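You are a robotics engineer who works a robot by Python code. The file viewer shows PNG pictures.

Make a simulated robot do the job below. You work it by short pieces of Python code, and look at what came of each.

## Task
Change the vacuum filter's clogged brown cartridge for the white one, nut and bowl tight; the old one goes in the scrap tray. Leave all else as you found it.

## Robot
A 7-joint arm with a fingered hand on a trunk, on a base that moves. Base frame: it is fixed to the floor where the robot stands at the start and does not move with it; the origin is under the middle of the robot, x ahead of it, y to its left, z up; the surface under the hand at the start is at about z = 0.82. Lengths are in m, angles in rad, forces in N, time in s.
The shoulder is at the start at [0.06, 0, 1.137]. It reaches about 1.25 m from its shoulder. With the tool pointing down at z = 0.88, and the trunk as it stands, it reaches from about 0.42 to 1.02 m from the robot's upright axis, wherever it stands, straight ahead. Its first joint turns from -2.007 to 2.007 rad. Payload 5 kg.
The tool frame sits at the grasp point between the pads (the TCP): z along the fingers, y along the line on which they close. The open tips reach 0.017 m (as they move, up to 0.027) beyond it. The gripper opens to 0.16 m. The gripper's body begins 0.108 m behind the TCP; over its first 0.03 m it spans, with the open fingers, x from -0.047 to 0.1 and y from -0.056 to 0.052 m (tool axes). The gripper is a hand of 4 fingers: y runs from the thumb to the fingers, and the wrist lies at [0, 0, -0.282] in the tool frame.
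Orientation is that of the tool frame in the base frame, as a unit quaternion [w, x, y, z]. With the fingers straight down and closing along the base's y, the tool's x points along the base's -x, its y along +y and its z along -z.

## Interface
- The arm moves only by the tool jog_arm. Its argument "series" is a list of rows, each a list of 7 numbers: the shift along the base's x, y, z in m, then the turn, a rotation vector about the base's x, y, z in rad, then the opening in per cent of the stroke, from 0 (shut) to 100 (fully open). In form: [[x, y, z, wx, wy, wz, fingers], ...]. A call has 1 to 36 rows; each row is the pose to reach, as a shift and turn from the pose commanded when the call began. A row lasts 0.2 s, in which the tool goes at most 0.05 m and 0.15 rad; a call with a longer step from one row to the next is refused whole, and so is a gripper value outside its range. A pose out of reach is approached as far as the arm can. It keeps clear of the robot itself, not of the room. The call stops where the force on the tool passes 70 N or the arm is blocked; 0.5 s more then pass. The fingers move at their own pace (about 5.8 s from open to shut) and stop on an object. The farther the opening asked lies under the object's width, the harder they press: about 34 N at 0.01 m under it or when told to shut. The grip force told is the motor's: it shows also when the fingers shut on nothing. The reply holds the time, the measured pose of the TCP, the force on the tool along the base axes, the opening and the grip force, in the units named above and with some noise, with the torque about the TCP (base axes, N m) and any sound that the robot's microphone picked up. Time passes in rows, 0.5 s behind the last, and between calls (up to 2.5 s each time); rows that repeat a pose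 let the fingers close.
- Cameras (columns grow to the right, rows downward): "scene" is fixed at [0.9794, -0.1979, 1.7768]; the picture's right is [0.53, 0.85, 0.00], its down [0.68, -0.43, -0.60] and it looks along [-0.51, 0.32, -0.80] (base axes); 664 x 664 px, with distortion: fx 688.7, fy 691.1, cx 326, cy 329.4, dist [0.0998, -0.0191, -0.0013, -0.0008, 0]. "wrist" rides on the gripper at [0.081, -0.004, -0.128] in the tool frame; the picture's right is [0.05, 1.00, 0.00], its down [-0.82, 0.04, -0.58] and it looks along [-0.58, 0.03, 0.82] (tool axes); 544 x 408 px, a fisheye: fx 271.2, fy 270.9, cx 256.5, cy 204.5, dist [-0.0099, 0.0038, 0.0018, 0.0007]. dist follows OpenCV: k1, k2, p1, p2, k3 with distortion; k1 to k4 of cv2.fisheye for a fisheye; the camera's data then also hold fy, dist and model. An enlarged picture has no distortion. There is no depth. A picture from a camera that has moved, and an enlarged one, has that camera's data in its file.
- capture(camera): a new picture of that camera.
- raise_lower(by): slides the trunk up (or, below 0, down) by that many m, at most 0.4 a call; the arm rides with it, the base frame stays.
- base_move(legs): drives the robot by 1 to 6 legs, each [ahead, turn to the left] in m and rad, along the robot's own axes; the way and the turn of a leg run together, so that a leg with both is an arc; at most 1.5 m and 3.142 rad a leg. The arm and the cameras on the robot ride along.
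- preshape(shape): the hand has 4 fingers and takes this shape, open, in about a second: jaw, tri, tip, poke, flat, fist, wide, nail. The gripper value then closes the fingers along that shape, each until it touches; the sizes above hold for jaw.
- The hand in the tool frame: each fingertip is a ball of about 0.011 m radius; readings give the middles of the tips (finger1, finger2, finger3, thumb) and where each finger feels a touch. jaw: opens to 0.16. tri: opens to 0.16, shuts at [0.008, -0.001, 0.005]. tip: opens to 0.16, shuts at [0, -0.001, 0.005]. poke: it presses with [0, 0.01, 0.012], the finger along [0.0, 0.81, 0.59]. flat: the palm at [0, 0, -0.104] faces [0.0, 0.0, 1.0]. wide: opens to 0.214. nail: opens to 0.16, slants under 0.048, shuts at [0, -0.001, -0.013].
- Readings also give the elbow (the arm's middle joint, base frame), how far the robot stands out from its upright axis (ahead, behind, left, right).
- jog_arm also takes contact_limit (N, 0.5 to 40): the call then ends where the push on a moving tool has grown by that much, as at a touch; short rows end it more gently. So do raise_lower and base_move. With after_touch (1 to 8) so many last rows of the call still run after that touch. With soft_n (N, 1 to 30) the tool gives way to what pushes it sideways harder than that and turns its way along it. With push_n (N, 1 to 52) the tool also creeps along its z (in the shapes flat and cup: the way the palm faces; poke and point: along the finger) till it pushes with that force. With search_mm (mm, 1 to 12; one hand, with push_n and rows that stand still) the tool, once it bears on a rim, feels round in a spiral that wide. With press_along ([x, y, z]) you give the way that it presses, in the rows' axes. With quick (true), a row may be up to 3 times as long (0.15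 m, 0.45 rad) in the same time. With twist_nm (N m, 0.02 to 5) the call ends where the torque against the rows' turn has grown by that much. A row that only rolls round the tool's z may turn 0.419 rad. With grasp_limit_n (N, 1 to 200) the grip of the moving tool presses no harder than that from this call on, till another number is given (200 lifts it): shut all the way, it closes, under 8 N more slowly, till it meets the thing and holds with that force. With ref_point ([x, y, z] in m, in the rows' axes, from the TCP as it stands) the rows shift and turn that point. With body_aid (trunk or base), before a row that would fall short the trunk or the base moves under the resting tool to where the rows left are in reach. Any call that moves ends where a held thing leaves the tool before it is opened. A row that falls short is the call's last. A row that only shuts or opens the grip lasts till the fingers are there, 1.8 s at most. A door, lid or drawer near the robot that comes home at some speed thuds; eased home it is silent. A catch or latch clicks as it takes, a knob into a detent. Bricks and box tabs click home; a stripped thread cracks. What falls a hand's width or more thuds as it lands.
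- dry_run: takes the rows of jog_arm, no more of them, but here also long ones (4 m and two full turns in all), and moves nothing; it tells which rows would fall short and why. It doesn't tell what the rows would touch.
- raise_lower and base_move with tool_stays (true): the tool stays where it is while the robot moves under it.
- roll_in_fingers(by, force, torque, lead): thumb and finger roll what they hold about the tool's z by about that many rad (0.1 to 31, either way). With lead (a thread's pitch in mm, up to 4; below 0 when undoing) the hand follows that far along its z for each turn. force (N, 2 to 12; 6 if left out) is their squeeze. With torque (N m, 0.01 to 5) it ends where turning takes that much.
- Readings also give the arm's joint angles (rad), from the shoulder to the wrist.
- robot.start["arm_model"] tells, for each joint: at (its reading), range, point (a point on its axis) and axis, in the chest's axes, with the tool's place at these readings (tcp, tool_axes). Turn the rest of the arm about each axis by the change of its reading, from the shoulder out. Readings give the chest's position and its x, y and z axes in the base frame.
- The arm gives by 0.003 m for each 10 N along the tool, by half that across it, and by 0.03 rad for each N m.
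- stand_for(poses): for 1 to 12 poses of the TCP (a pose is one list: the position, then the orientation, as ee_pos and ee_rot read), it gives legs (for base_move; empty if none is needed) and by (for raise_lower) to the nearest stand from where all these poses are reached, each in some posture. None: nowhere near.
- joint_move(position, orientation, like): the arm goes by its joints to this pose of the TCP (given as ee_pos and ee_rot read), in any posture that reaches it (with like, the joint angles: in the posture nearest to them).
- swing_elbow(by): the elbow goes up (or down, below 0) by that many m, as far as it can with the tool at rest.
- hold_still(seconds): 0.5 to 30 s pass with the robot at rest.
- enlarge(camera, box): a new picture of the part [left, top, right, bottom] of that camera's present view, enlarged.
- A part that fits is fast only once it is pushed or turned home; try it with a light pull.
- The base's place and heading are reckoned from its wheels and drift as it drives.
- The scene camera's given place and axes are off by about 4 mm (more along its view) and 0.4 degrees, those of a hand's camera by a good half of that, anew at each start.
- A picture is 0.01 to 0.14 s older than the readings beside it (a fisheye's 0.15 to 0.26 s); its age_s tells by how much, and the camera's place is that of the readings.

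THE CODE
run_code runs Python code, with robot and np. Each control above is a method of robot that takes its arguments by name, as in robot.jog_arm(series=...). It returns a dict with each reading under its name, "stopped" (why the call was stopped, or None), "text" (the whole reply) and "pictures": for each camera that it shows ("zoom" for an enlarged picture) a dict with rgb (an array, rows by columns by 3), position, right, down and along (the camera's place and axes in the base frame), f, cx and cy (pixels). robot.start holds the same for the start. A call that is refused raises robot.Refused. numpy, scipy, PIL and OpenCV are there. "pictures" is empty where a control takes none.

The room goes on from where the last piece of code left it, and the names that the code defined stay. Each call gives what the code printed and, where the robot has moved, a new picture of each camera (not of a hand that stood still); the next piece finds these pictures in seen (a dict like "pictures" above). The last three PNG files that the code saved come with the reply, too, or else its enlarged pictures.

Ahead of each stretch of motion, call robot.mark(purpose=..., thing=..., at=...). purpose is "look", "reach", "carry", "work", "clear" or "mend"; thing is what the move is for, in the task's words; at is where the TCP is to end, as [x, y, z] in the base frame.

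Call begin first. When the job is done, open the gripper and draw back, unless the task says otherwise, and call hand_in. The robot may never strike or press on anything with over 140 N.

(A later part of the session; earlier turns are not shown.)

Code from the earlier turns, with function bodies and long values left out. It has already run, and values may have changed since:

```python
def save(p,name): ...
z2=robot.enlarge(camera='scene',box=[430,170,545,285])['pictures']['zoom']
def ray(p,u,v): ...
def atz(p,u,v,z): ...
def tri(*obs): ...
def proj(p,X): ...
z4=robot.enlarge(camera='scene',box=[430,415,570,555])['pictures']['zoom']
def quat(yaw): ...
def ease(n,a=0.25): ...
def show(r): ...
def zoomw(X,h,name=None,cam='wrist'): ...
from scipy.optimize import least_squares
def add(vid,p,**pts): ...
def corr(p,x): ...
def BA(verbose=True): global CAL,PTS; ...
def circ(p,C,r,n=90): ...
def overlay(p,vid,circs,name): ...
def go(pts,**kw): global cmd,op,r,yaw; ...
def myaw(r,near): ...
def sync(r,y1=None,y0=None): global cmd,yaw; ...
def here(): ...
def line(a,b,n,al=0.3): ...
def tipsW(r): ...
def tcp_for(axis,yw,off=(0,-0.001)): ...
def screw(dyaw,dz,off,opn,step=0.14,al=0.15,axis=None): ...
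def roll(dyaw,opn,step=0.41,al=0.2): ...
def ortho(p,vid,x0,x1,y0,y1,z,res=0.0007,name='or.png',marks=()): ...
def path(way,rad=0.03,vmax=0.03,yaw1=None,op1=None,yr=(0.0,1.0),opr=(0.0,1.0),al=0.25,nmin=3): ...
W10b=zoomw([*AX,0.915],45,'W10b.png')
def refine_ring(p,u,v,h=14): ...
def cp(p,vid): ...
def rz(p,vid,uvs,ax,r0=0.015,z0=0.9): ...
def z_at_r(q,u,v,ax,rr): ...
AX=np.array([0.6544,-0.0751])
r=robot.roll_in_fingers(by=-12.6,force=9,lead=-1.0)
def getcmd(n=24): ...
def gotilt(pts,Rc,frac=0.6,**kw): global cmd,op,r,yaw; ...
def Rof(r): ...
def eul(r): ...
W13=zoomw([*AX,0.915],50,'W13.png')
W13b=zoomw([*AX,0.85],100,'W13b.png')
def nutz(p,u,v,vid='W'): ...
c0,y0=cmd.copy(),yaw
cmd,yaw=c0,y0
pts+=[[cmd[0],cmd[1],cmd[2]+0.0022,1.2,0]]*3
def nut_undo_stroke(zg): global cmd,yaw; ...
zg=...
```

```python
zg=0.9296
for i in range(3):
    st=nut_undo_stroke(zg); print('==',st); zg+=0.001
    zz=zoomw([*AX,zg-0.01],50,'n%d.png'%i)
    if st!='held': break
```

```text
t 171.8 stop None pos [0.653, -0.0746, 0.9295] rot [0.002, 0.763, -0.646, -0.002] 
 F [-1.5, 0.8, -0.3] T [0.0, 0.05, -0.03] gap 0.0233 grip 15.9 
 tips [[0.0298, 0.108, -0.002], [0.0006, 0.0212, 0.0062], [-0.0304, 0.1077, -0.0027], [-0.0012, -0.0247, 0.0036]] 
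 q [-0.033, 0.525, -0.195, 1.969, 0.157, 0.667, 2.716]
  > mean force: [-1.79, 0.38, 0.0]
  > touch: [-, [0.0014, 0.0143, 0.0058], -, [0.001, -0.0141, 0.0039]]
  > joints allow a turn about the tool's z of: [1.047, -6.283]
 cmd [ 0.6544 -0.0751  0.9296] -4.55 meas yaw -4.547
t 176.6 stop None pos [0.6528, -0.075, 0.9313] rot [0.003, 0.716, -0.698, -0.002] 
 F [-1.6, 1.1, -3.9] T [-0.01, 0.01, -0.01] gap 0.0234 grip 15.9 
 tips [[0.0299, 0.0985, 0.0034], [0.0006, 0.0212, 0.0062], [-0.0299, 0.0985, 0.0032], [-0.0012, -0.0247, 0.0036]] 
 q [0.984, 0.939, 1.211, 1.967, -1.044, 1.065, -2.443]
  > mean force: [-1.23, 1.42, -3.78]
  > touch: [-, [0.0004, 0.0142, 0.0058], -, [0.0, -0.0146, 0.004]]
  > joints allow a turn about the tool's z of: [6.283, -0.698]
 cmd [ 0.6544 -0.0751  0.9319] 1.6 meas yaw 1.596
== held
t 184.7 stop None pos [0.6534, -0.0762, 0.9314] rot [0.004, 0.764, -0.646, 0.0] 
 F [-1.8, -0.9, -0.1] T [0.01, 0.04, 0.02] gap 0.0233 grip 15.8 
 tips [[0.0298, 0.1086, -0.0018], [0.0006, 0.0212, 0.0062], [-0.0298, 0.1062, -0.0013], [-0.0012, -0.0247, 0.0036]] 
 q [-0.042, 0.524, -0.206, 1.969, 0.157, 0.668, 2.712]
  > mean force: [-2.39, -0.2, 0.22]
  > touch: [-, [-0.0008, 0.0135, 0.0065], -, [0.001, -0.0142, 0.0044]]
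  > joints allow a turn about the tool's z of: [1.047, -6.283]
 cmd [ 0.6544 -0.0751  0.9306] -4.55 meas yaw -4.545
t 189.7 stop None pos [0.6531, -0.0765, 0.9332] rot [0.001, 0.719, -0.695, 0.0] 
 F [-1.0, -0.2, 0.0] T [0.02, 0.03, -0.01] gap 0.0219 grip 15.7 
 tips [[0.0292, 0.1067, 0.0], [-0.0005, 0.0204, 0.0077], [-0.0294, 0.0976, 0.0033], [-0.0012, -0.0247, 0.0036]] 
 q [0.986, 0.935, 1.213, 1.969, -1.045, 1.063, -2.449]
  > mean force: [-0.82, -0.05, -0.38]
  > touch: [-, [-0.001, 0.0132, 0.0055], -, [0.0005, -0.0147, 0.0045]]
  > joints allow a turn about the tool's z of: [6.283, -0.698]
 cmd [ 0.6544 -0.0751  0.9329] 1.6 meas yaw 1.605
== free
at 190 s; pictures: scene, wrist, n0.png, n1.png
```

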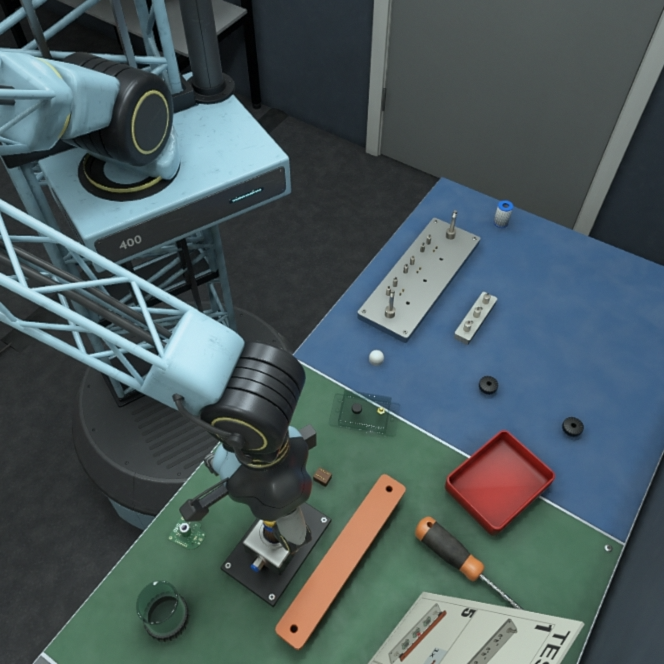

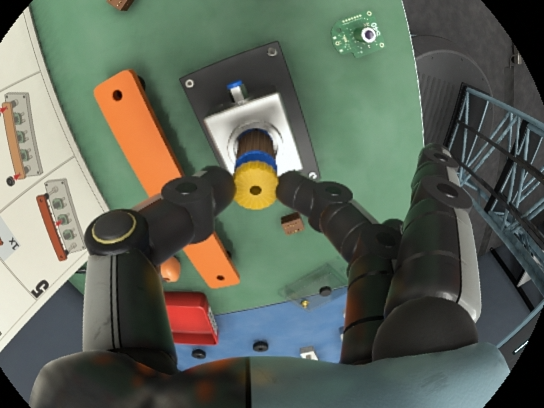

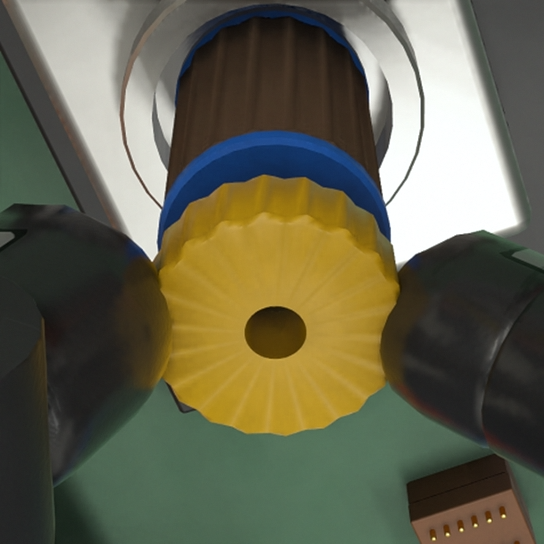

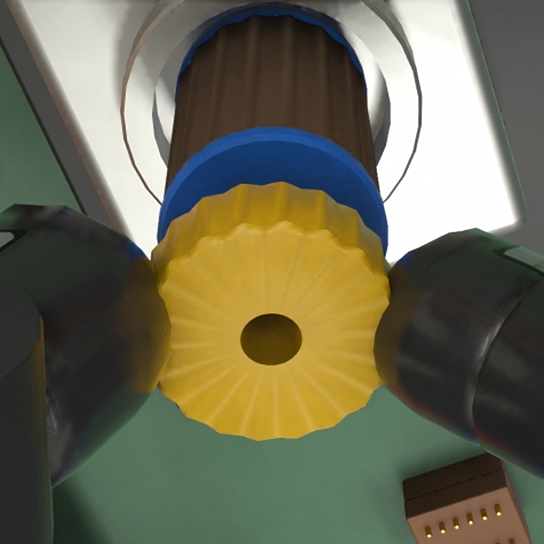

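```python
nfree=zz
AX=np.array([0.6539,-0.0752]); NS=np.array([0.52,0.0])
pts=path([[*cmd[:2],0.965],[*NS,0.955],[*NS,0.852]],rad=[0.02,0.06],yaw1=1.6)
robot.mark(purpose='carry',thing='nut',at=[0.52,0.0,0.837])
go(pts)
sb=zoomw([*AX,0.89],56,'sb.png','scene'); S2=sb
wn0=zoomw([*NS,0.845],50,'wn0.png')
if not r['stopped'] and r['finger_gap']>0.02:
    go(line(here(),[*NS,0.831,yaw,0],7,0.2),contact_limit=4)
wn=zoomw([*NS,0.83],50,'wn.png')
```

```text
t 192.4 stop None pos [0.5189, 0.0002, 0.8542] rot [0.001, 0.719, -0.695, 0.0] 
 F [0.0, -0.3, 0.0] T [0.01, -0.02, -0.01] gap 0.0219 grip 15.9 
 tips [[0.0292, 0.1067, 0.0], [-0.0004, 0.0208, 0.0063], [-0.0294, 0.0976, 0.0033], [-0.0012, -0.0247, 0.0036]] 
 q [0.918, 0.876, 1.114, 2.33, -1.246, 0.817, -2.058]
  > touch: [-, [-0.0001, 0.0131, 0.0056], -, [0.0009, -0.0136, 0.0039]]
  > joints allow a turn about the tool's z of: [6.283, -1.047]
 cmd [0.52  0.    0.852] 1.6 meas yaw 1.605
t 194.2 stop stopped in row 6: the force on the tool changed by as much as was asked; the commanded pose now lies on the row's line, as far along as the tool got pos [0.5192, -0.0012, 0.8385] rot [0.002, 0.719, -0.695, 0.0] 
 F [0.5, -0.9, 0.3] T [-0.02, 0.02, 0.02] gap 0.0222 grip 16.1 
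 tips [[0.0292, 0.1067, 0.0], [-0.0004, 0.0208, 0.0063], [-0.0294, 0.0976, 0.0033], [-0.0012, -0.0247, 0.0036]] 
 q [0.895, 0.892, 1.077, 2.328, -1.283, 0.801, -2.035]
  > touch: [-, [-0.0016, 0.0145, 0.0071], -, [0.0009, -0.0133, 0.0045]]
  > joints allow a turn about the tool's z of: [6.283, -1.047]
  > stopped in row 6: the force on the tool changed by as much as was asked; the commanded pose now lies on the row's line, as far along as the tool got
 cmd [ 0.5192 -0.0012  0.8385] 1.605 meas yaw 1.605
at 194 s; pictures: scene, wrist, sb.png, wn0.png, wn.png
```

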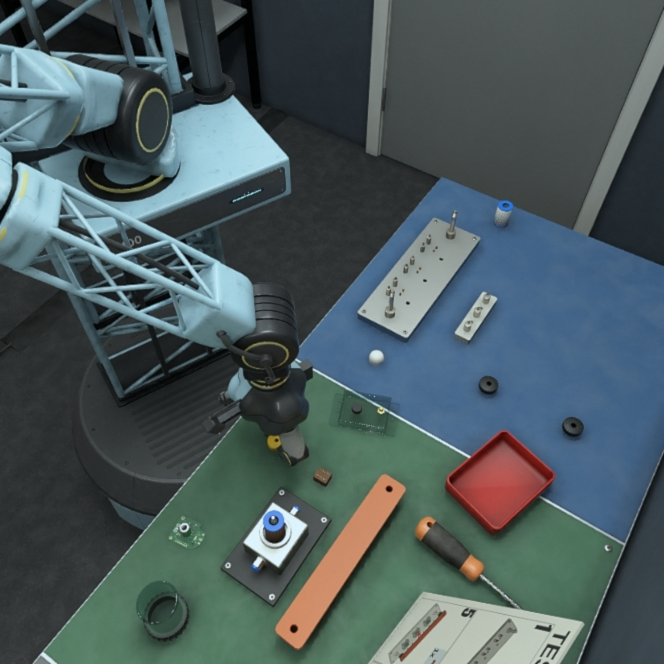

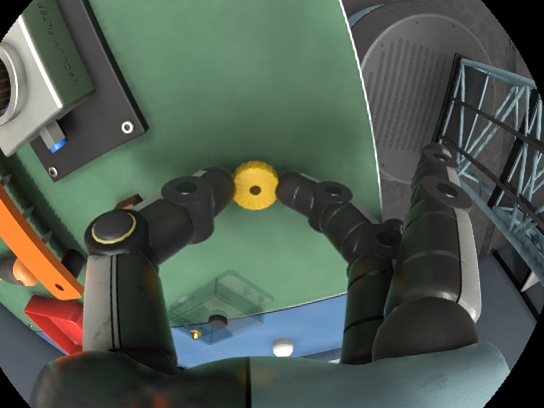

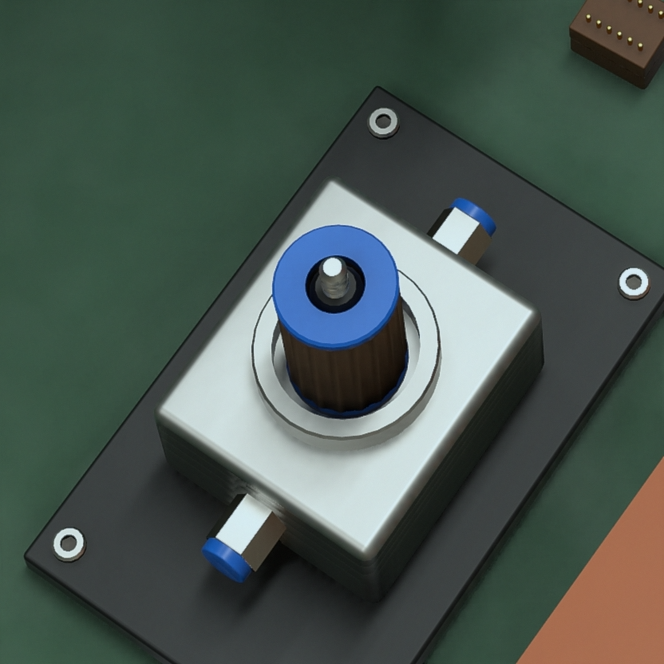

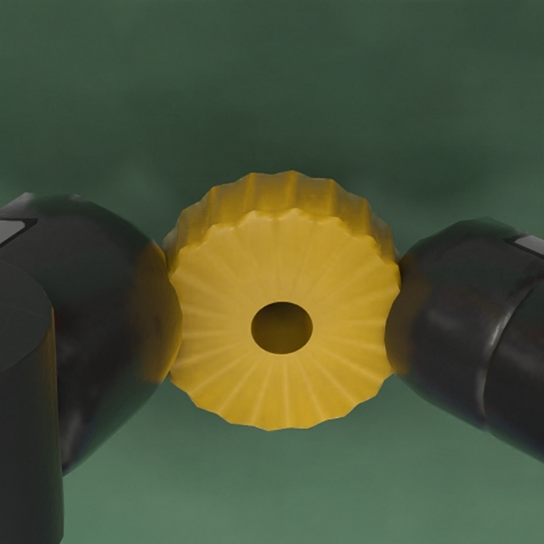

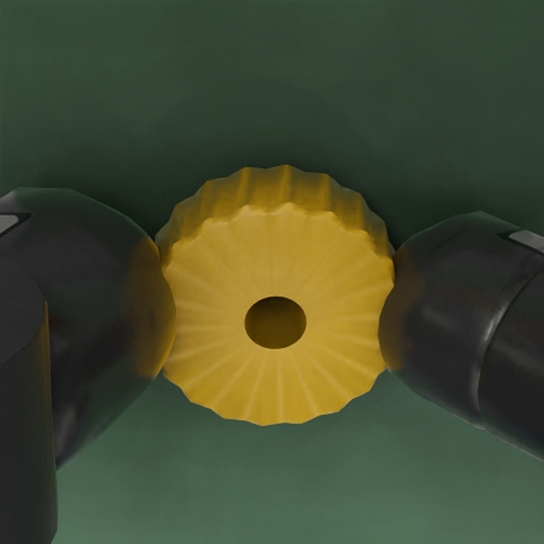

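```python
cmd,_=getcmd(10); yaw=1.6; nut_pose=here().copy()
robot.mark(purpose='clear',thing='nut',at=[0.52,0.0,0.90])
go([[*cmd,yaw,27]])
wn1=zoomw([*NS,0.83],50,'wn1.png')
robot.mark(purpose='reach',thing='brown cartridge',at=[0.654,-0.075,0.903])
pts=path([[*cmd[:2],0.955],[*AX,0.965],[*AX,0.925]],rad=[0.06,0.025],yaw1=1.3)
go(pts)
wc0=zoomw([*AX,0.90],55,'wc0.png')
sn=zoomw([*NS,0.83],56,'sn.png','scene')
```

```text
getcmd [ 0.5199 -0.0001  0.8381] [ 1.6016  0.0046 -0.0004] res 0.00027 0.00203
t 196.2 stop None pos [0.5202, 0.0011, 0.8388] rot [0.002, 0.719, -0.695, -0.001] 
 F [-0.1, -0.3, 0.5] T [0.0, 0.04, 0.0] gap 0.0439 grip 0.0 
 tips [[0.0303, 0.1219, -0.0131], [0.0004, 0.0331, 0.0067], [-0.0296, 0.1224, -0.0127], [0.0006, -0.0352, 0.0047]] 
 q [0.894, 0.894, 1.077, 2.327, -1.281, 0.801, -2.035]
  > mean force: [0.29, -0.28, 0.83]
  > touch: [-, [-0.0022, 0.0316, 0.0194], -, -]
  > joints allow a turn about the tool's z of: [6.283, -1.047]
 cmd [ 0.5199 -0.0001  0.8381] 1.6 meas yaw 1.605
t 199.2 stop None pos [0.6531, -0.0737, 0.9232] rot [0.0, -0.605, 0.796, 0.0] 
 F [0.2, 0.4, 0.5] T [-0.01, 0.0, -0.01] gap 0.0436 grip 0.0 
 tips [[0.0303, 0.1219, -0.0131], [0.0004, 0.0322, 0.0054], [-0.0296, 0.1224, -0.0127], [0.0006, -0.0352, 0.0047]] 
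 q [0.949, 0.892, 1.143, 1.974, -1.005, 0.998, -2.169]
  > joints allow a turn about the tool's z of: [6.283, -0.873]
 cmd [ 0.6539 -0.0752  0.925 ] 1.3 meas yaw 1.3
at 199 s; pictures: scene, wrist, wn1.png, wc0.png, sn.png
```

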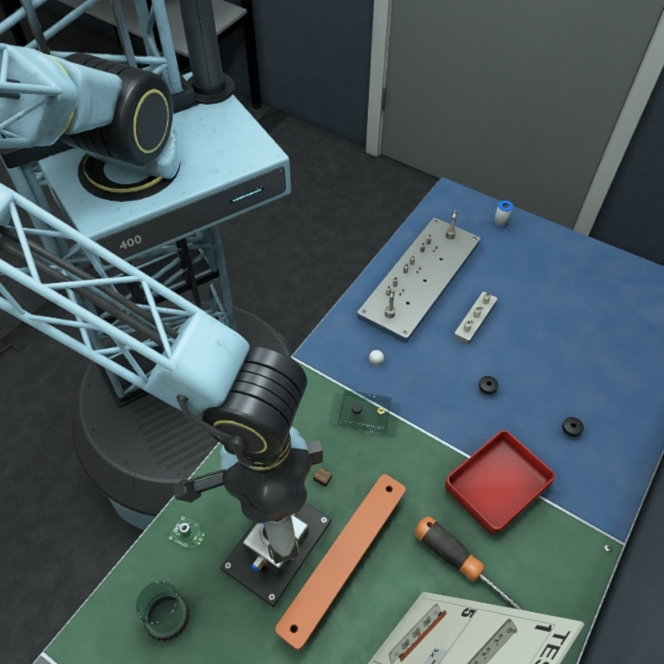

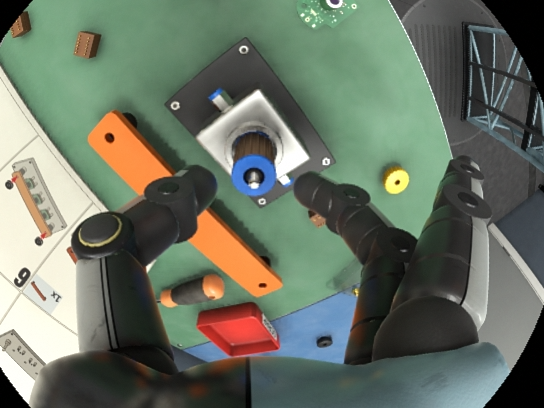

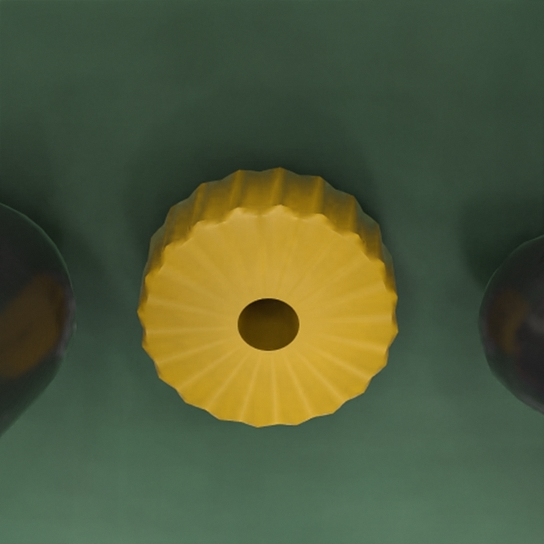

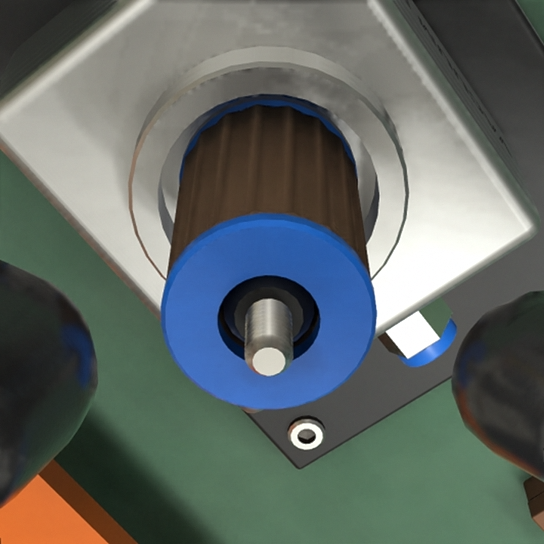

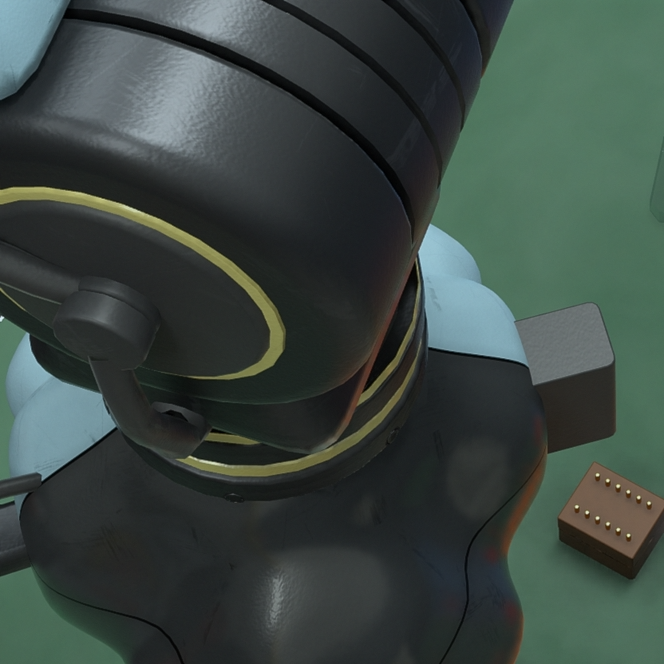

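```python
wc0b=zoomw([*AX,0.85],100); wt=zoomw([0.745,0.25,0.84],55,'wt.png')
print('cap top',nutz(wc0,269,320),'stud',nutz(wc0,268,361),rz(wc0,'W',[(218,320),(320,320),(269,276)],AX),rz(wc0,'W',[(162,318),(376,318),(269,409)],AX))
g=[*tcp_for(AX,1.3,(0,-0.0007)),0.903,1.3]
go(line(here(),[*g,24],5)+[[*g,0]]*2,grasp_limit_n=10)
wc1=zoomw([*AX,0.895],55,'wc1.png'); r_old=r; old_pose=here().copy()
if not r['stopped'] and r['finger_gap']>0.02:
    robot.mark(purpose='carry',thing='brown cartridge',at=[0.745,0.25,0.865])
    go(line(here(),[*g[:2],0.966,1.3,0],12,0.15),contact_limit=8)
wc2=zoomw([*AX,0.93],70,'wc2.png')
```

```text
cap top [ 0.6544 -0.0753  0.9078] stud [ 0.6545 -0.0753  0.9181] (array([0.0066, 0.9082]), np.float64(0.00052)) (array([0.0139, 0.9076]), np.float64(0.00052))
t 202.1 stop None pos [0.6529, -0.0742, 0.9016] rot [0.0, -0.605, 0.796, 0.0] 
 F [1.0, -0.4, -0.7] T [-0.01, 0.01, -0.03] gap 0.0231 grip 9.7 
 tips [[0.03, 0.1058, -0.0005], [0.0001, 0.0219, 0.007], [-0.0298, 0.1061, -0.001], [-0.0004, -0.0241, 0.0044]] 
 q [0.937, 0.918, 1.117, 1.979, -1.044, 0.977, -2.147]
  > mean force: [0.56, 0.22, 0.1]
  > touch: [-, [-0.0009, 0.0132, 0.0055], -, [0.0024, -0.0138, 0.0039]]
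  > joints allow a turn about the tool's z of: [6.283, -0.873]
 cmd [ 0.6532 -0.075   0.903 ] 1.3 meas yaw 1.3
t 205.3 stop None pos [0.6546, -0.0747, 0.9665] rot [0.0, -0.606, 0.796, 0.0] 
 F [-0.1, 0.3, -0.7] T [-0.01, -0.01, -0.01] gap 0.0231 grip 9.9 
 tips [[0.0302, 0.0939, 0.0035], [0.0001, 0.0219, 0.007], [-0.0297, 0.0936, 0.0036], [0.0001, -0.0231, 0.0034]] 
 q [0.99, 0.853, 1.211, 1.955, -0.948, 1.058, -2.21]
  > touch: [-, [-0.0012, 0.014, 0.0061], -, [0.002, -0.0142, 0.004]]
  > joints allow a turn about the tool's z of: [6.283, -0.873]
 cmd [ 0.6532 -0.075   0.966 ] 1.3 meas yaw 1.301
at 205 s; pictures: scene, wrist, wt.png, wc1.png, wc2.png
```

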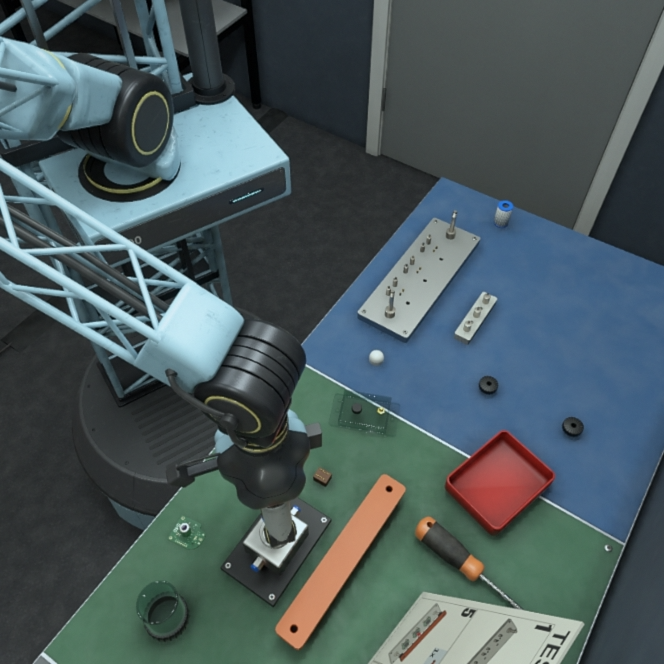

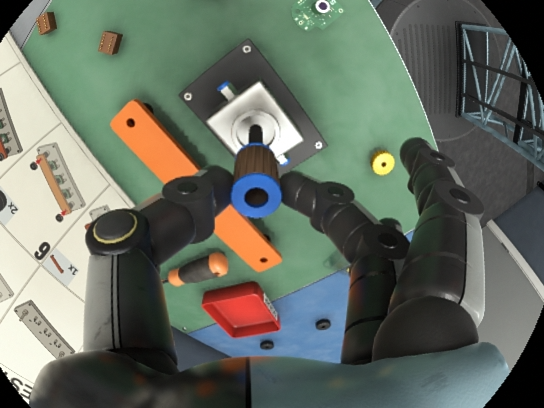

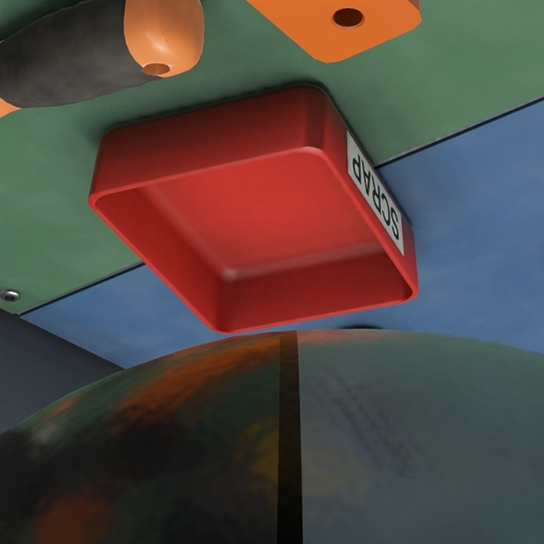

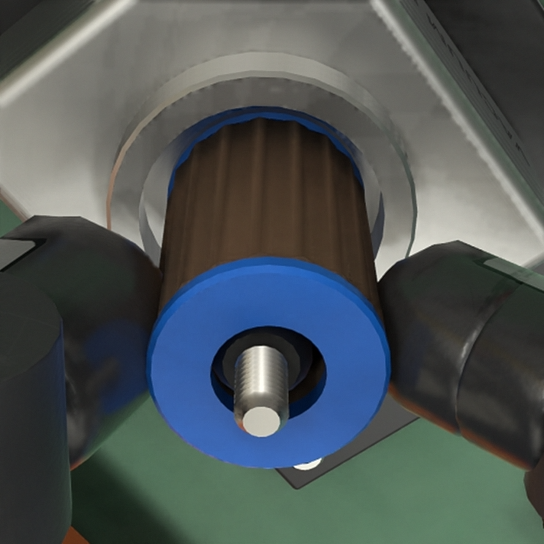

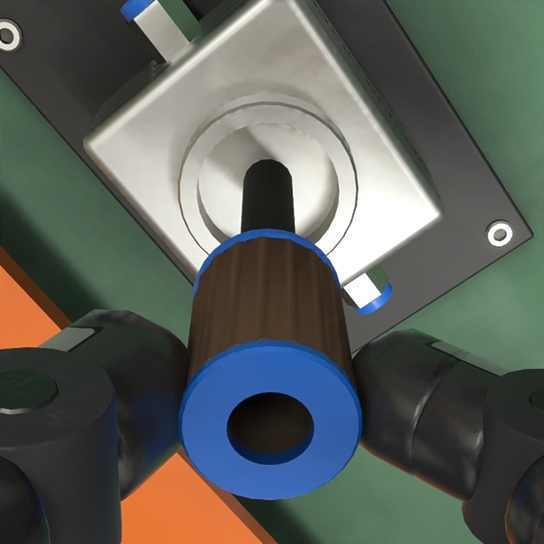

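```python
TC=[tri((cp(wt,'W'),*a),(cp(z4,'S'),*b)) for a,b in [((316,150),(86,303)),((92,200),(320,535)),((222,331),(587,285)),((414,297),(355,78))]]
print(TC); TR=np.mean([t[0] for t in TC],0); print(TR)
assert np.linalg.norm(TR[:2]-[0.745,0.243])<0.02
pts=path([[*cmd[:2],0.985],[*TR[:2],0.975],[*TR[:2],0.876]],rad=[0.018,0.07],yaw1=1.3,vmax=0.035)
go(pts)
S3=zoomw([*AX,0.89],56,'S3.png','scene')
if not r['stopped'] and r['finger_gap']>0.02:
    go(line(here(),[*TR[:2],0.854,yaw,0],7,0.2),contact_limit=2.5)
wt1=zoomw([*TR[:2],0.84],110,'wt1.png')
```

```text
[(array([0.7118, 0.1758, 0.8497]), [0.002, 0.002]), (array([0.8045, 0.1884, 0.8503]), [0.0017, 0.0017]), (array([0.787 , 0.3083, 0.8496]), [0.0018, 0.0018]), (array([0.6958, 0.2951, 0.85  ]), [0.0018, 0.0018])]
[0.7498 0.2419 0.8499]
t 208.6 stop None pos [0.749, 0.242, 0.8764] rot [0.0, -0.605, 0.796, -0.001] 
 F [0.0, -0.7, -0.5] T [0.0, -0.02, 0.01] gap 0.0231 grip 9.8 
 tips [[0.0302, 0.0939, 0.0035], [0.0001, 0.0219, 0.007], [-0.0297, 0.0936, 0.0036], [0.0001, -0.0231, 0.0034]] 
 q [0.293, 1.075, 1.026, 1.6, -1.019, 1.084, -1.845]
  > touch: [-, [-0.0009, 0.0135, 0.0063], -, [0.0015, -0.0148, 0.0042]]
  > joints allow a turn about the tool's z of: [6.283, -1.222]
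 cmd [0.7498 0.2419 0.876 ] 1.3 meas yaw 1.3
t 210.4 stop stopped in row 6: the force on the tool changed by as much as was asked; the commanded pose now lies on the row's line, as far along as the tool got pos [0.7498, 0.2423, 0.8623] rot [0.0, -0.605, 0.796, 0.0] 
 F [0.0, -0.5, 1.9] T [-0.02, 0.01, 0.01] gap 0.0228 grip 10.3 
 tips [[0.0302, 0.0939, 0.0035], [0.0001, 0.0219, 0.007], [-0.0297, 0.0936, 0.0036], [0.0001, -0.0231, 0.0034]] 
 q [0.286, 1.087, 1.009, 1.6, -1.03, 1.066, -1.841]
  > touch: [-, [-0.0002, 0.0142, 0.0062], -, [0.0018, -0.0129, 0.0041]]
  > joints allow a turn about the tool's z of: [6.283, -1.222]
  > stopped in row 6: the force on the tool changed by as much as was asked; the commanded pose now lies on the row's line, as far along as the tool got
 cmd [0.7498 0.2423 0.8623] 1.3 meas yaw 1.3
at 210 s; pictures: scene, wrist, S3.png, wt1.png
```

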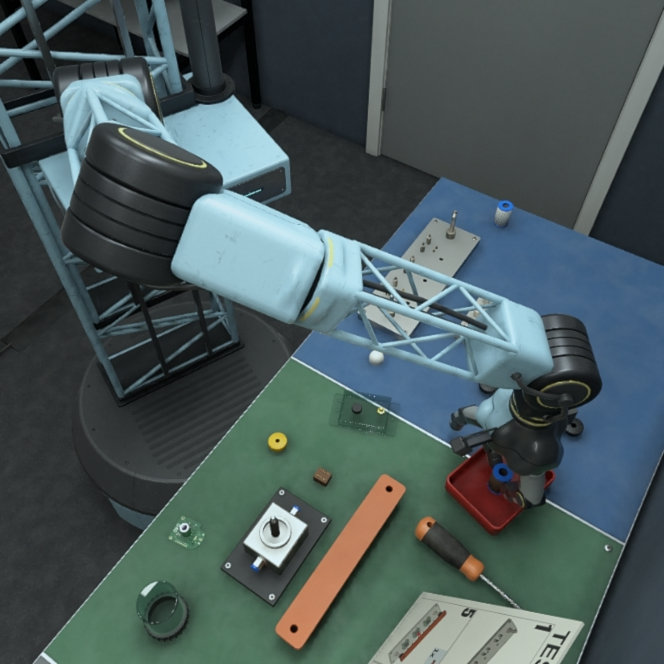

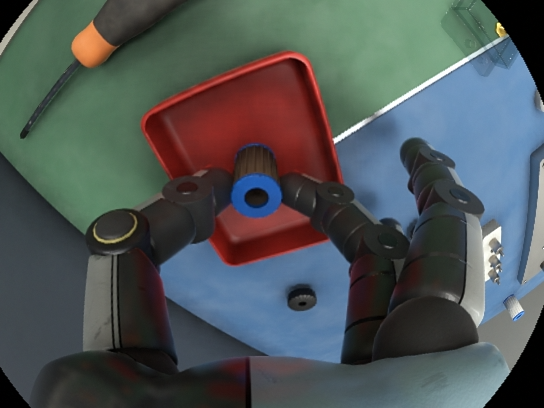

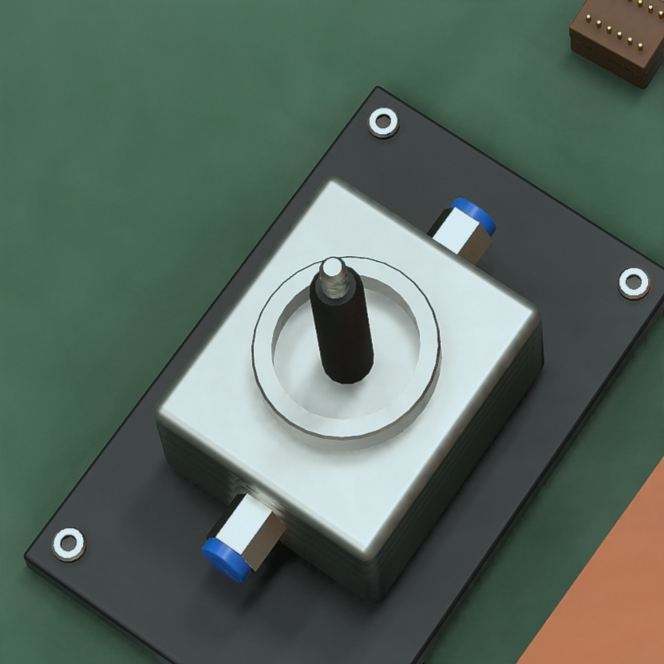

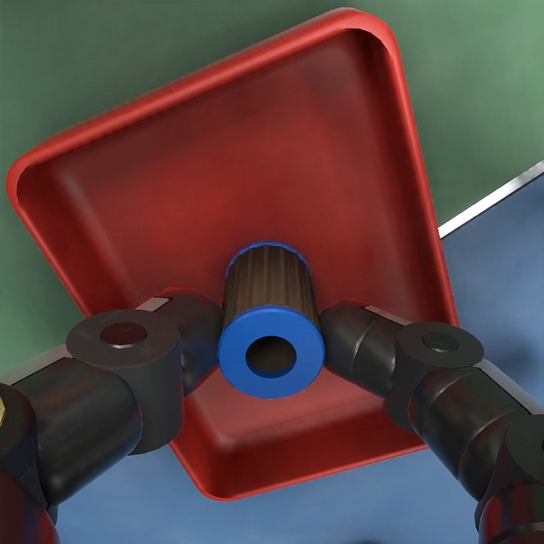

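```python
cmd,_=getcmd(10); yaw=1.3
NC=atz(cp(z2,'S'),436,206,0.8645); print(NC)
ww=zoomw(NC,24,'ww.png')
robot.mark(purpose='clear',thing='brown cartridge',at=[float(cmd[0]),float(cmd[1]),0.91])
go([[*cmd,yaw,24]])
robot.mark(purpose='reach',thing='white cartridge',at=[float(NC[0]),float(NC[1]),0.86])
pts=path([[*cmd[:2],0.96],[*NC[:2],0.975],[*NC[:2],0.90]],rad=[0.055,0.05],yaw1=1.3,op1=28,opr=(0.3,0.8),vmax=0.045)
print(robot.dry_run(series=[[*(np.array(p[:3])-cmd),0,0,p[3]-yaw,p[4]] for p in pts])['text'])
go(pts)
wN=zoomw(NC,55,'wN.png')
st=zoomw([*TR[:2],0.84],65,'st.png','scene')
```

```text
getcmd [0.7497 0.2419 0.8627] [ 1.2983 -0.0008 -0.0022] res 0.00027 0.00154
[0.3307 0.6056 0.8645]
t 211.9 stop None pos [0.7497, 0.2423, 0.862] rot [0.0, -0.605, 0.796, 0.0] 
 F [0.1, -0.3, -0.1] T [0.01, 0.02, 0.0] gap 0.0379 grip 0.0 
 tips [[0.0309, 0.1218, -0.0126], [0.0, 0.0303, 0.0058], [-0.0297, 0.1215, -0.0127], [-0.0006, -0.0322, 0.0032]] 
 q [0.286, 1.087, 1.009, 1.6, -1.03, 1.065, -1.841]
  > mean force: [0.07, 0.13, 0.72]
  > joints allow a turn about the tool's z of: [6.283, -1.222]
 cmd [0.7497 0.2419 0.8627] 1.3 meas yaw 1.3
every row is in reach
fingertips at the last pose, as now bent (base frame): [[0.205, 0.609, 0.913], [0.302, 0.614, 0.894], [0.221, 0.667, 0.913], [0.362, 0.597, 0.896]]
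t 216.2 stop None pos [0.3309, 0.6068, 0.9001] rot [0.0, -0.605, 0.796, -0.001] 
 F [0.5, 0.0, 0.0] T [0.0, 0.02, -0.01] gap 0.0427 grip 0.0 
 tips [[0.0304, 0.1223, -0.013], [0.0002, 0.0316, 0.0067], [-0.03, 0.1245, -0.0148], [0.0002, -0.034, 0.0045]] 
 q [-0.449, 0.946, 1.026, 1.798, -0.969, 1.002, -0.986]
  > joints allow a turn about the tool's z of: [5.236, -2.094]
 cmd [0.3307 0.6056 0.9   ] 1.3 meas yaw 1.3
at 216 s; pictures: scene, wrist, ww.png, wN.png, st.png
```

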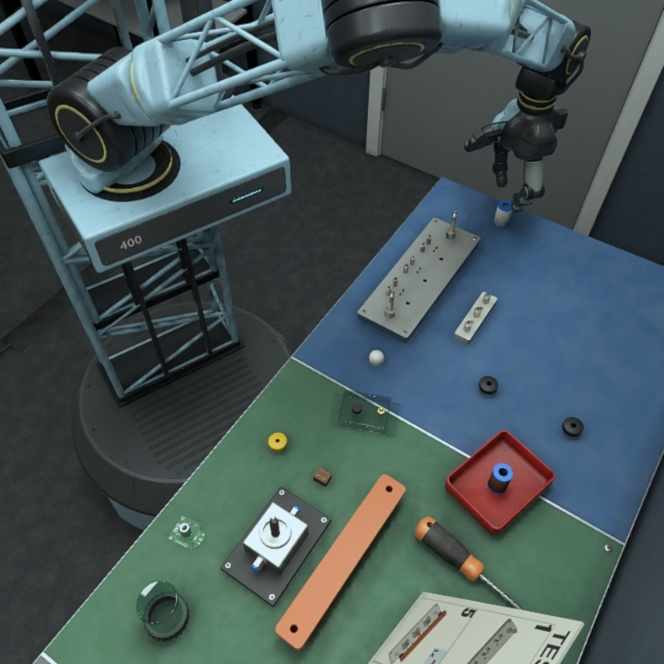

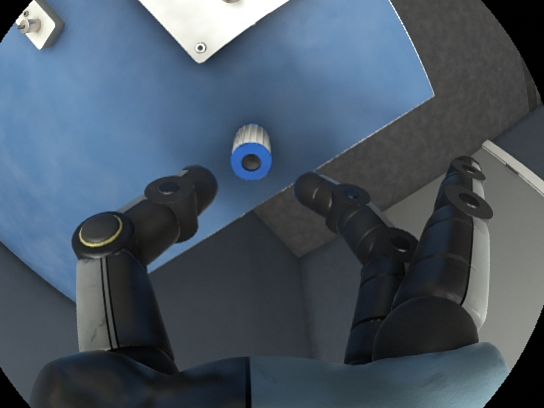

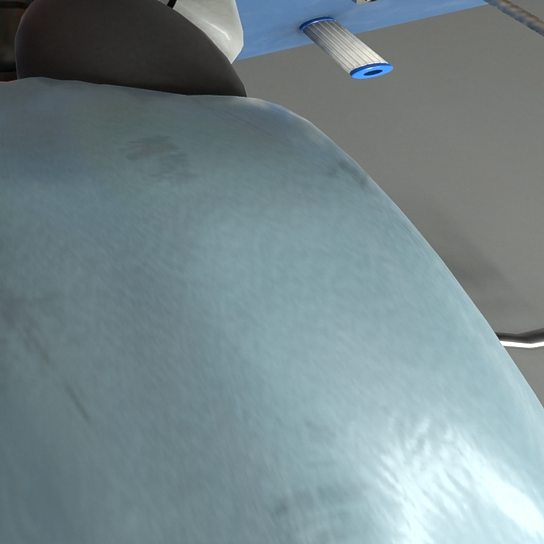

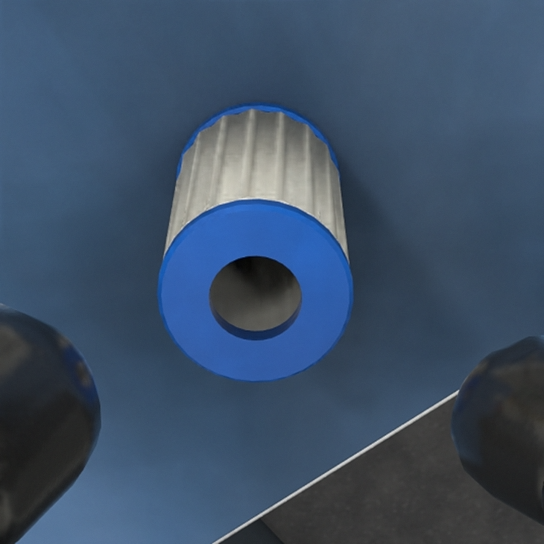

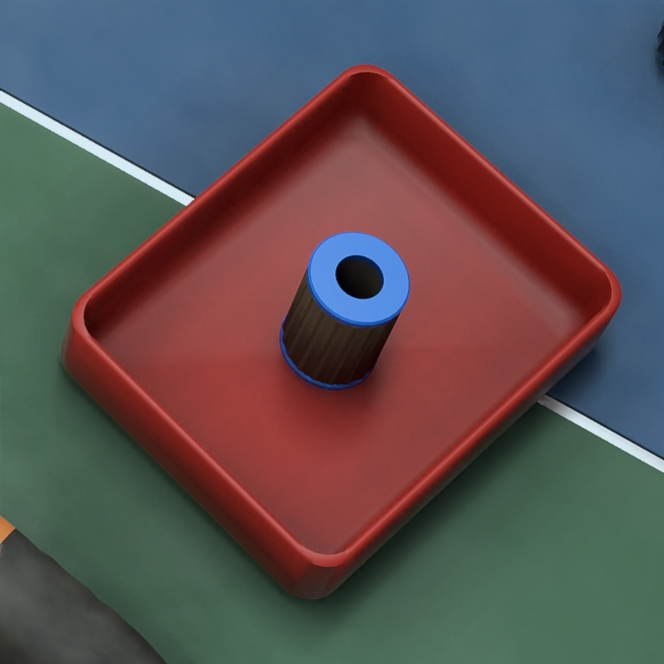

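```python
def fitcirc(p,uvs,rr,z0,vid='W'):
    q=cp(p,vid); c0=np.mean([atz(q,u,v,z0) for u,v in uvs],0)
    s_=least_squares(lambda x:[np.linalg.norm(atz(q,u,v,x[2])[:2]-x[:2])-rr for u,v in uvs],c0,x_scale=0.001); return s_.x
q=cp(wN,'W')
print(tri((q,255.5,298),(cp(z2,'S'),436,206),(cp(ww,'W'),373,72)))
for z in (0.863,0.8645,0.866): print(atz(q,255.5,297.7,z))
print(fitcirc(wN,[(158,297),(353,296),(256,381),(255,205)],0.0139,0.8645))
NC=atz(q,255.5,297.7,0.8645)
print('bottom edge',z_at_r(q,258,103,NC[:2],0.014))
g=[*tcp_for(NC,1.3,(0,-0.0007)),0.8595,1.3]
robot.mark(purpose='reach',thing='white cartridge',at=[float(v) for v in g[:3]])
pts=path([[*g[:2],0.885],g[:3]],rad=0.008,op1=24,vmax=0.011)+[[*g,0]]*2
go(pts,grasp_limit_n=10)
wN1=zoomw([*NC[:2],0.851],55,'wN1.png')
```

```text
(array([0.3332, 0.6052, 0.8661]), [0.0003, 0.0017, 0.002])
[0.3335 0.6063 0.863 ]
[0.3333 0.6056 0.8645]
[0.3331 0.6049 0.866 ]
[0.3332 0.6052 0.8651]
bottom edge 0.8205
t 219.2 stop None pos [0.3329, 0.6052, 0.8599] rot [0.0, -0.605, 0.796, 0.0] 
 F [0.2, 0.1, -0.7] T [0.01, -0.01, -0.03] gap 0.0239 grip 9.2 
 tips [[0.0292, 0.107, -0.0018], [-0.0006, 0.0209, 0.0056], [-0.0306, 0.1091, -0.0027], [-0.0001, -0.0239, 0.0035]] 
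 q [-0.473, 0.986, 0.974, 1.803, -1.012, 0.949, -0.963]
  > mean force: [-0.2, 0.02, 0.17]
  > touch: [-, [0.002, 0.0119, 0.0063], -, [-0.0013, -0.0142, 0.0039]]
  > joints allow a turn about the tool's z of: [5.411, -2.094]
 cmd [0.3326 0.6058 0.8595] 1.3 meas yaw 1.3
at 219 s; pictures: scene, wrist, wN1.png
```

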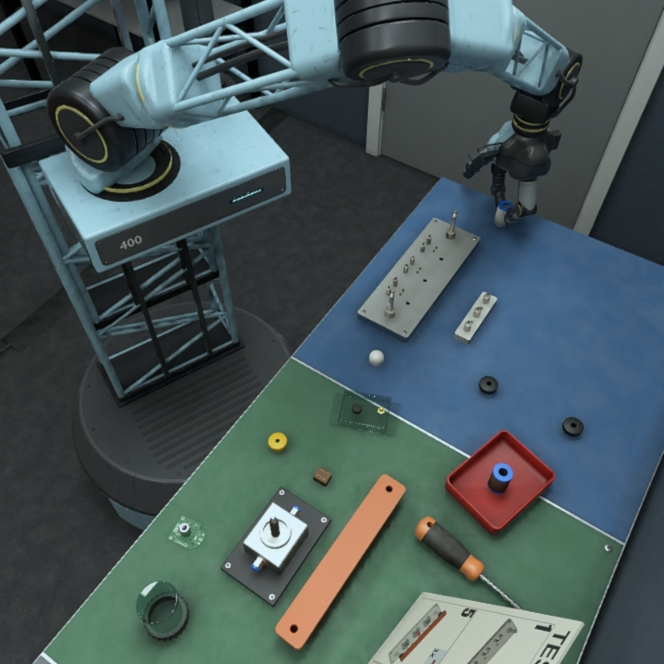

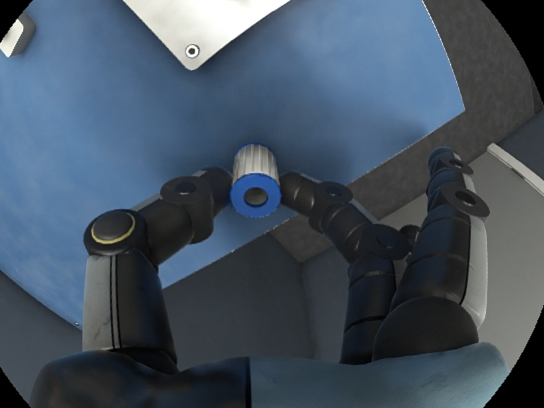

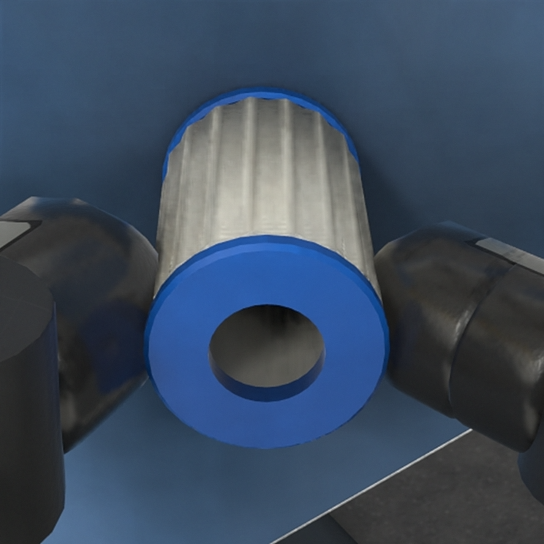

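```python
AX=np.array([0.6541,-0.0752])
t1=tcp_for(AX,1.3,(0,-0.0007))
robot.mark(purpose='carry',thing='white cartridge',at=[float(t1[0]),float(t1[1]),0.903])
pts=path([[*cmd[:2],0.995],[*t1,1.0],[*t1,0.966]],rad=[0.05,0.03],vmax=0.04)
go(pts)
wI=zoomw([*AX,0.93],70,'wI.png')
```

```text
t 225.3 stop None pos [0.6538, -0.0751, 0.9659] rot [0.0, -0.605, 0.796, 0.0] 
 F [0.4, -0.5, 0.4] T [-0.03, 0.01, 0.05] gap 0.0239 grip 10.0 
 tips [[0.03, 0.095, 0.0055], [-0.0006, 0.0209, 0.0056], [-0.0308, 0.0929, 0.0045], [-0.0001, -0.0239, 0.0035]] 
 q [1.007, 0.894, 1.253, 1.957, -0.99, 1.093, -2.178]
  > touch: [-, [0.001, 0.0139, 0.0058], -, [-0.0013, -0.0141, 0.0038]]
  > joints allow a turn about the tool's z of: [6.283, -0.873]
 cmd [ 0.6534 -0.075   0.966 ] 1.3 meas yaw 1.3
at 225 s; pictures: scene, wrist, wI.png
```

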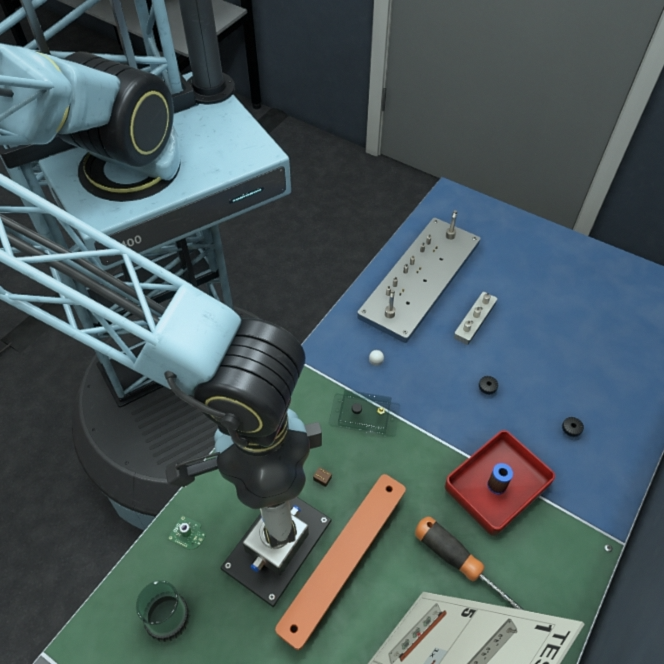

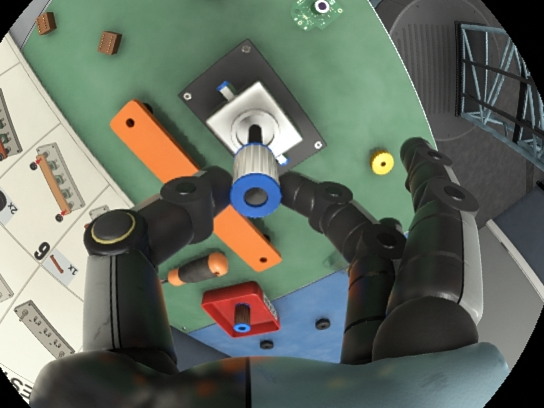

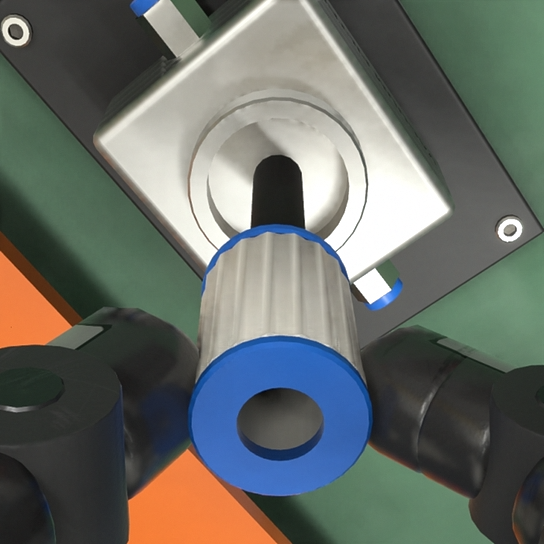

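```python
go(line(here(),[*cmd[:2],0.898,yaw,0],16,0.12),contact_limit=3)
wI2=zoomw([*AX,0.895],55,'wI2.png')
```

```text
t 229.1 stop stopped in row 16: the force on the tool changed by as much as was asked; the commanded pose now lies on the row's line, as far along as the tool got pos [0.6537, -0.0757, 0.9015] rot [0.0, -0.605, 0.796, 0.0] 
 F [1.1, 0.0, 2.2] T [0.02, 0.01, 0.02] gap 0.0243 grip 10.1 
 tips [[0.03, 0.095, 0.0055], [-0.0006, 0.0209, 0.0056], [-0.0308, 0.0929, 0.0045], [-0.0001, -0.0239, 0.0035]] 
 q [0.956, 0.958, 1.159, 1.977, -1.084, 1.016, -2.122]
  > touch: [-, [0.0008, 0.0135, 0.0056], -, [-0.0009, -0.0143, 0.0032]]
  > joints allow a turn about the tool's z of: [6.283, -1.047]
  > stopped in row 16: the force on the tool changed by as much as was asked; the commanded pose now lies on the row's line, as far along as the tool got
 cmd [ 0.6537 -0.0757  0.9015] 1.3 meas yaw 1.3
at 229 s; pictures: scene, wrist, wI2.png
```

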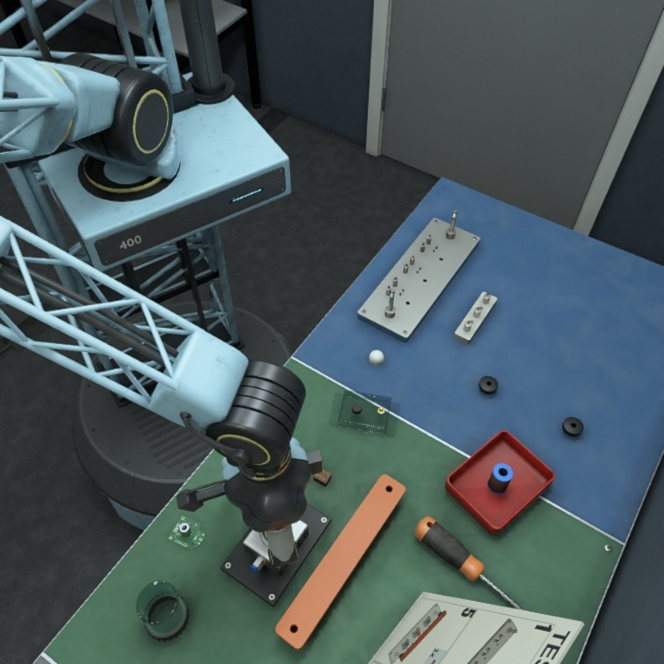

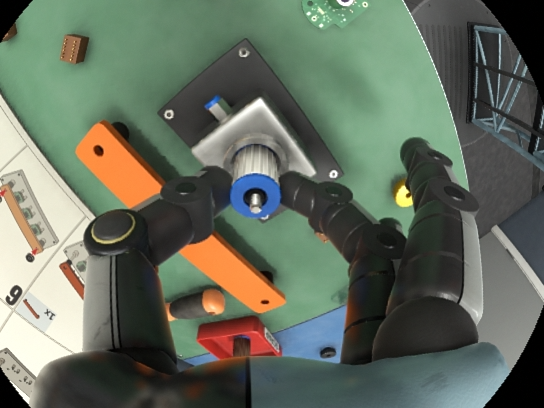

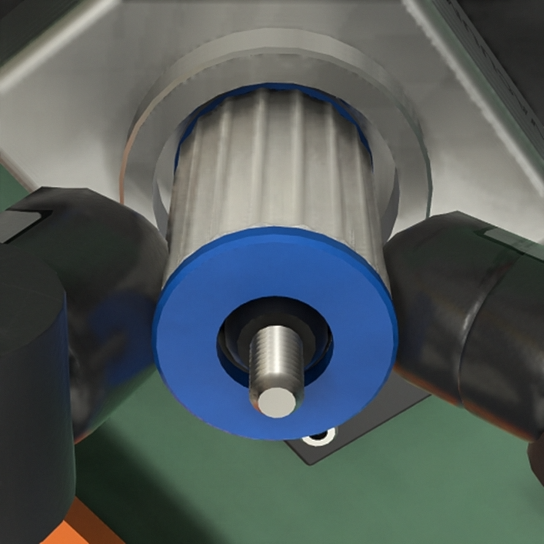

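```python
cmd,_=getcmd(10); yaw=1.3
NP=atz(cp(wn1,'W'),268.5,324.5,0.836); print(NP, nutz(wI2,275.5,345), nutz(wI2,277,402))
robot.mark(purpose='clear',thing='white cartridge',at=[float(cmd[0]),float(cmd[1]),0.95])
go([[*cmd,yaw,26]])
wI3=zoomw([*AX,0.895],55,'wI3.png')
robot.mark(purpose='reach',thing='nut',at=[0.52,0.0,0.839])
t1=tcp_for(NP,1.6,(0,-0.0007))
pts=path([[*cmd[:2],0.965],[*t1,0.955],[*t1,0.858]],rad=[0.025,0.06],yaw1=1.6,yr=(0.2,0.9))
go(pts)
wn2=zoomw([*NP[:2],0.832],45,'wn2.png')
```

```text
getcmd [ 0.6534 -0.0751  0.9011] [ 1.306   0.0052 -0.0204] res 0.00025 0.00139
[0.5202 0.001  0.836 ] [ 0.6538 -0.0751  0.908 ] [ 0.6536 -0.0751  0.919 ]
t 230.8 stop None pos [0.6537, -0.0757, 0.9011] rot [0.0, -0.605, 0.796, 0.0] 
 F [0.7, 0.2, -1.1] T [0.01, -0.05, 0.02] gap 0.0417 grip 0.1 
 tips [[0.0304, 0.1247, -0.0153], [-0.0003, 0.0311, 0.0059], [-0.0305, 0.1219, -0.0123], [-0.0003, -0.0335, 0.0041]] 
 q [0.956, 0.958, 1.157, 1.979, -1.086, 1.014, -2.122]
  > mean force: [0.16, -0.05, 0.81]
  > joints allow a turn about the tool's z of: [6.283, -1.047]
 cmd [ 0.6534 -0.0751  0.9011] 1.3 meas yaw 1.3
t 233.7 stop None pos [0.5193, 0.0008, 0.8585] rot [0.002, 0.718, -0.696, -0.003] 
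 F [0.1, 0.0, -0.3] T [-0.01, 0.02, -0.03] gap 0.0419 grip 0.0 
 tips [[0.0297, 0.1233, -0.0143], [-0.0003, 0.0311, 0.0059], [-0.0299, 0.1248, -0.0152], [-0.0003, -0.0335, 0.0041]] 
 q [0.944, 0.909, 1.159, 2.328, -1.258, 0.864, -2.051]
  > joints allow a turn about the tool's z of: [6.283, -1.047]
 cmd [0.5195 0.001  0.858 ] 1.6 meas yaw 1.602
at 234 s; pictures: scene, wrist, wI3.png, wn2.png
```

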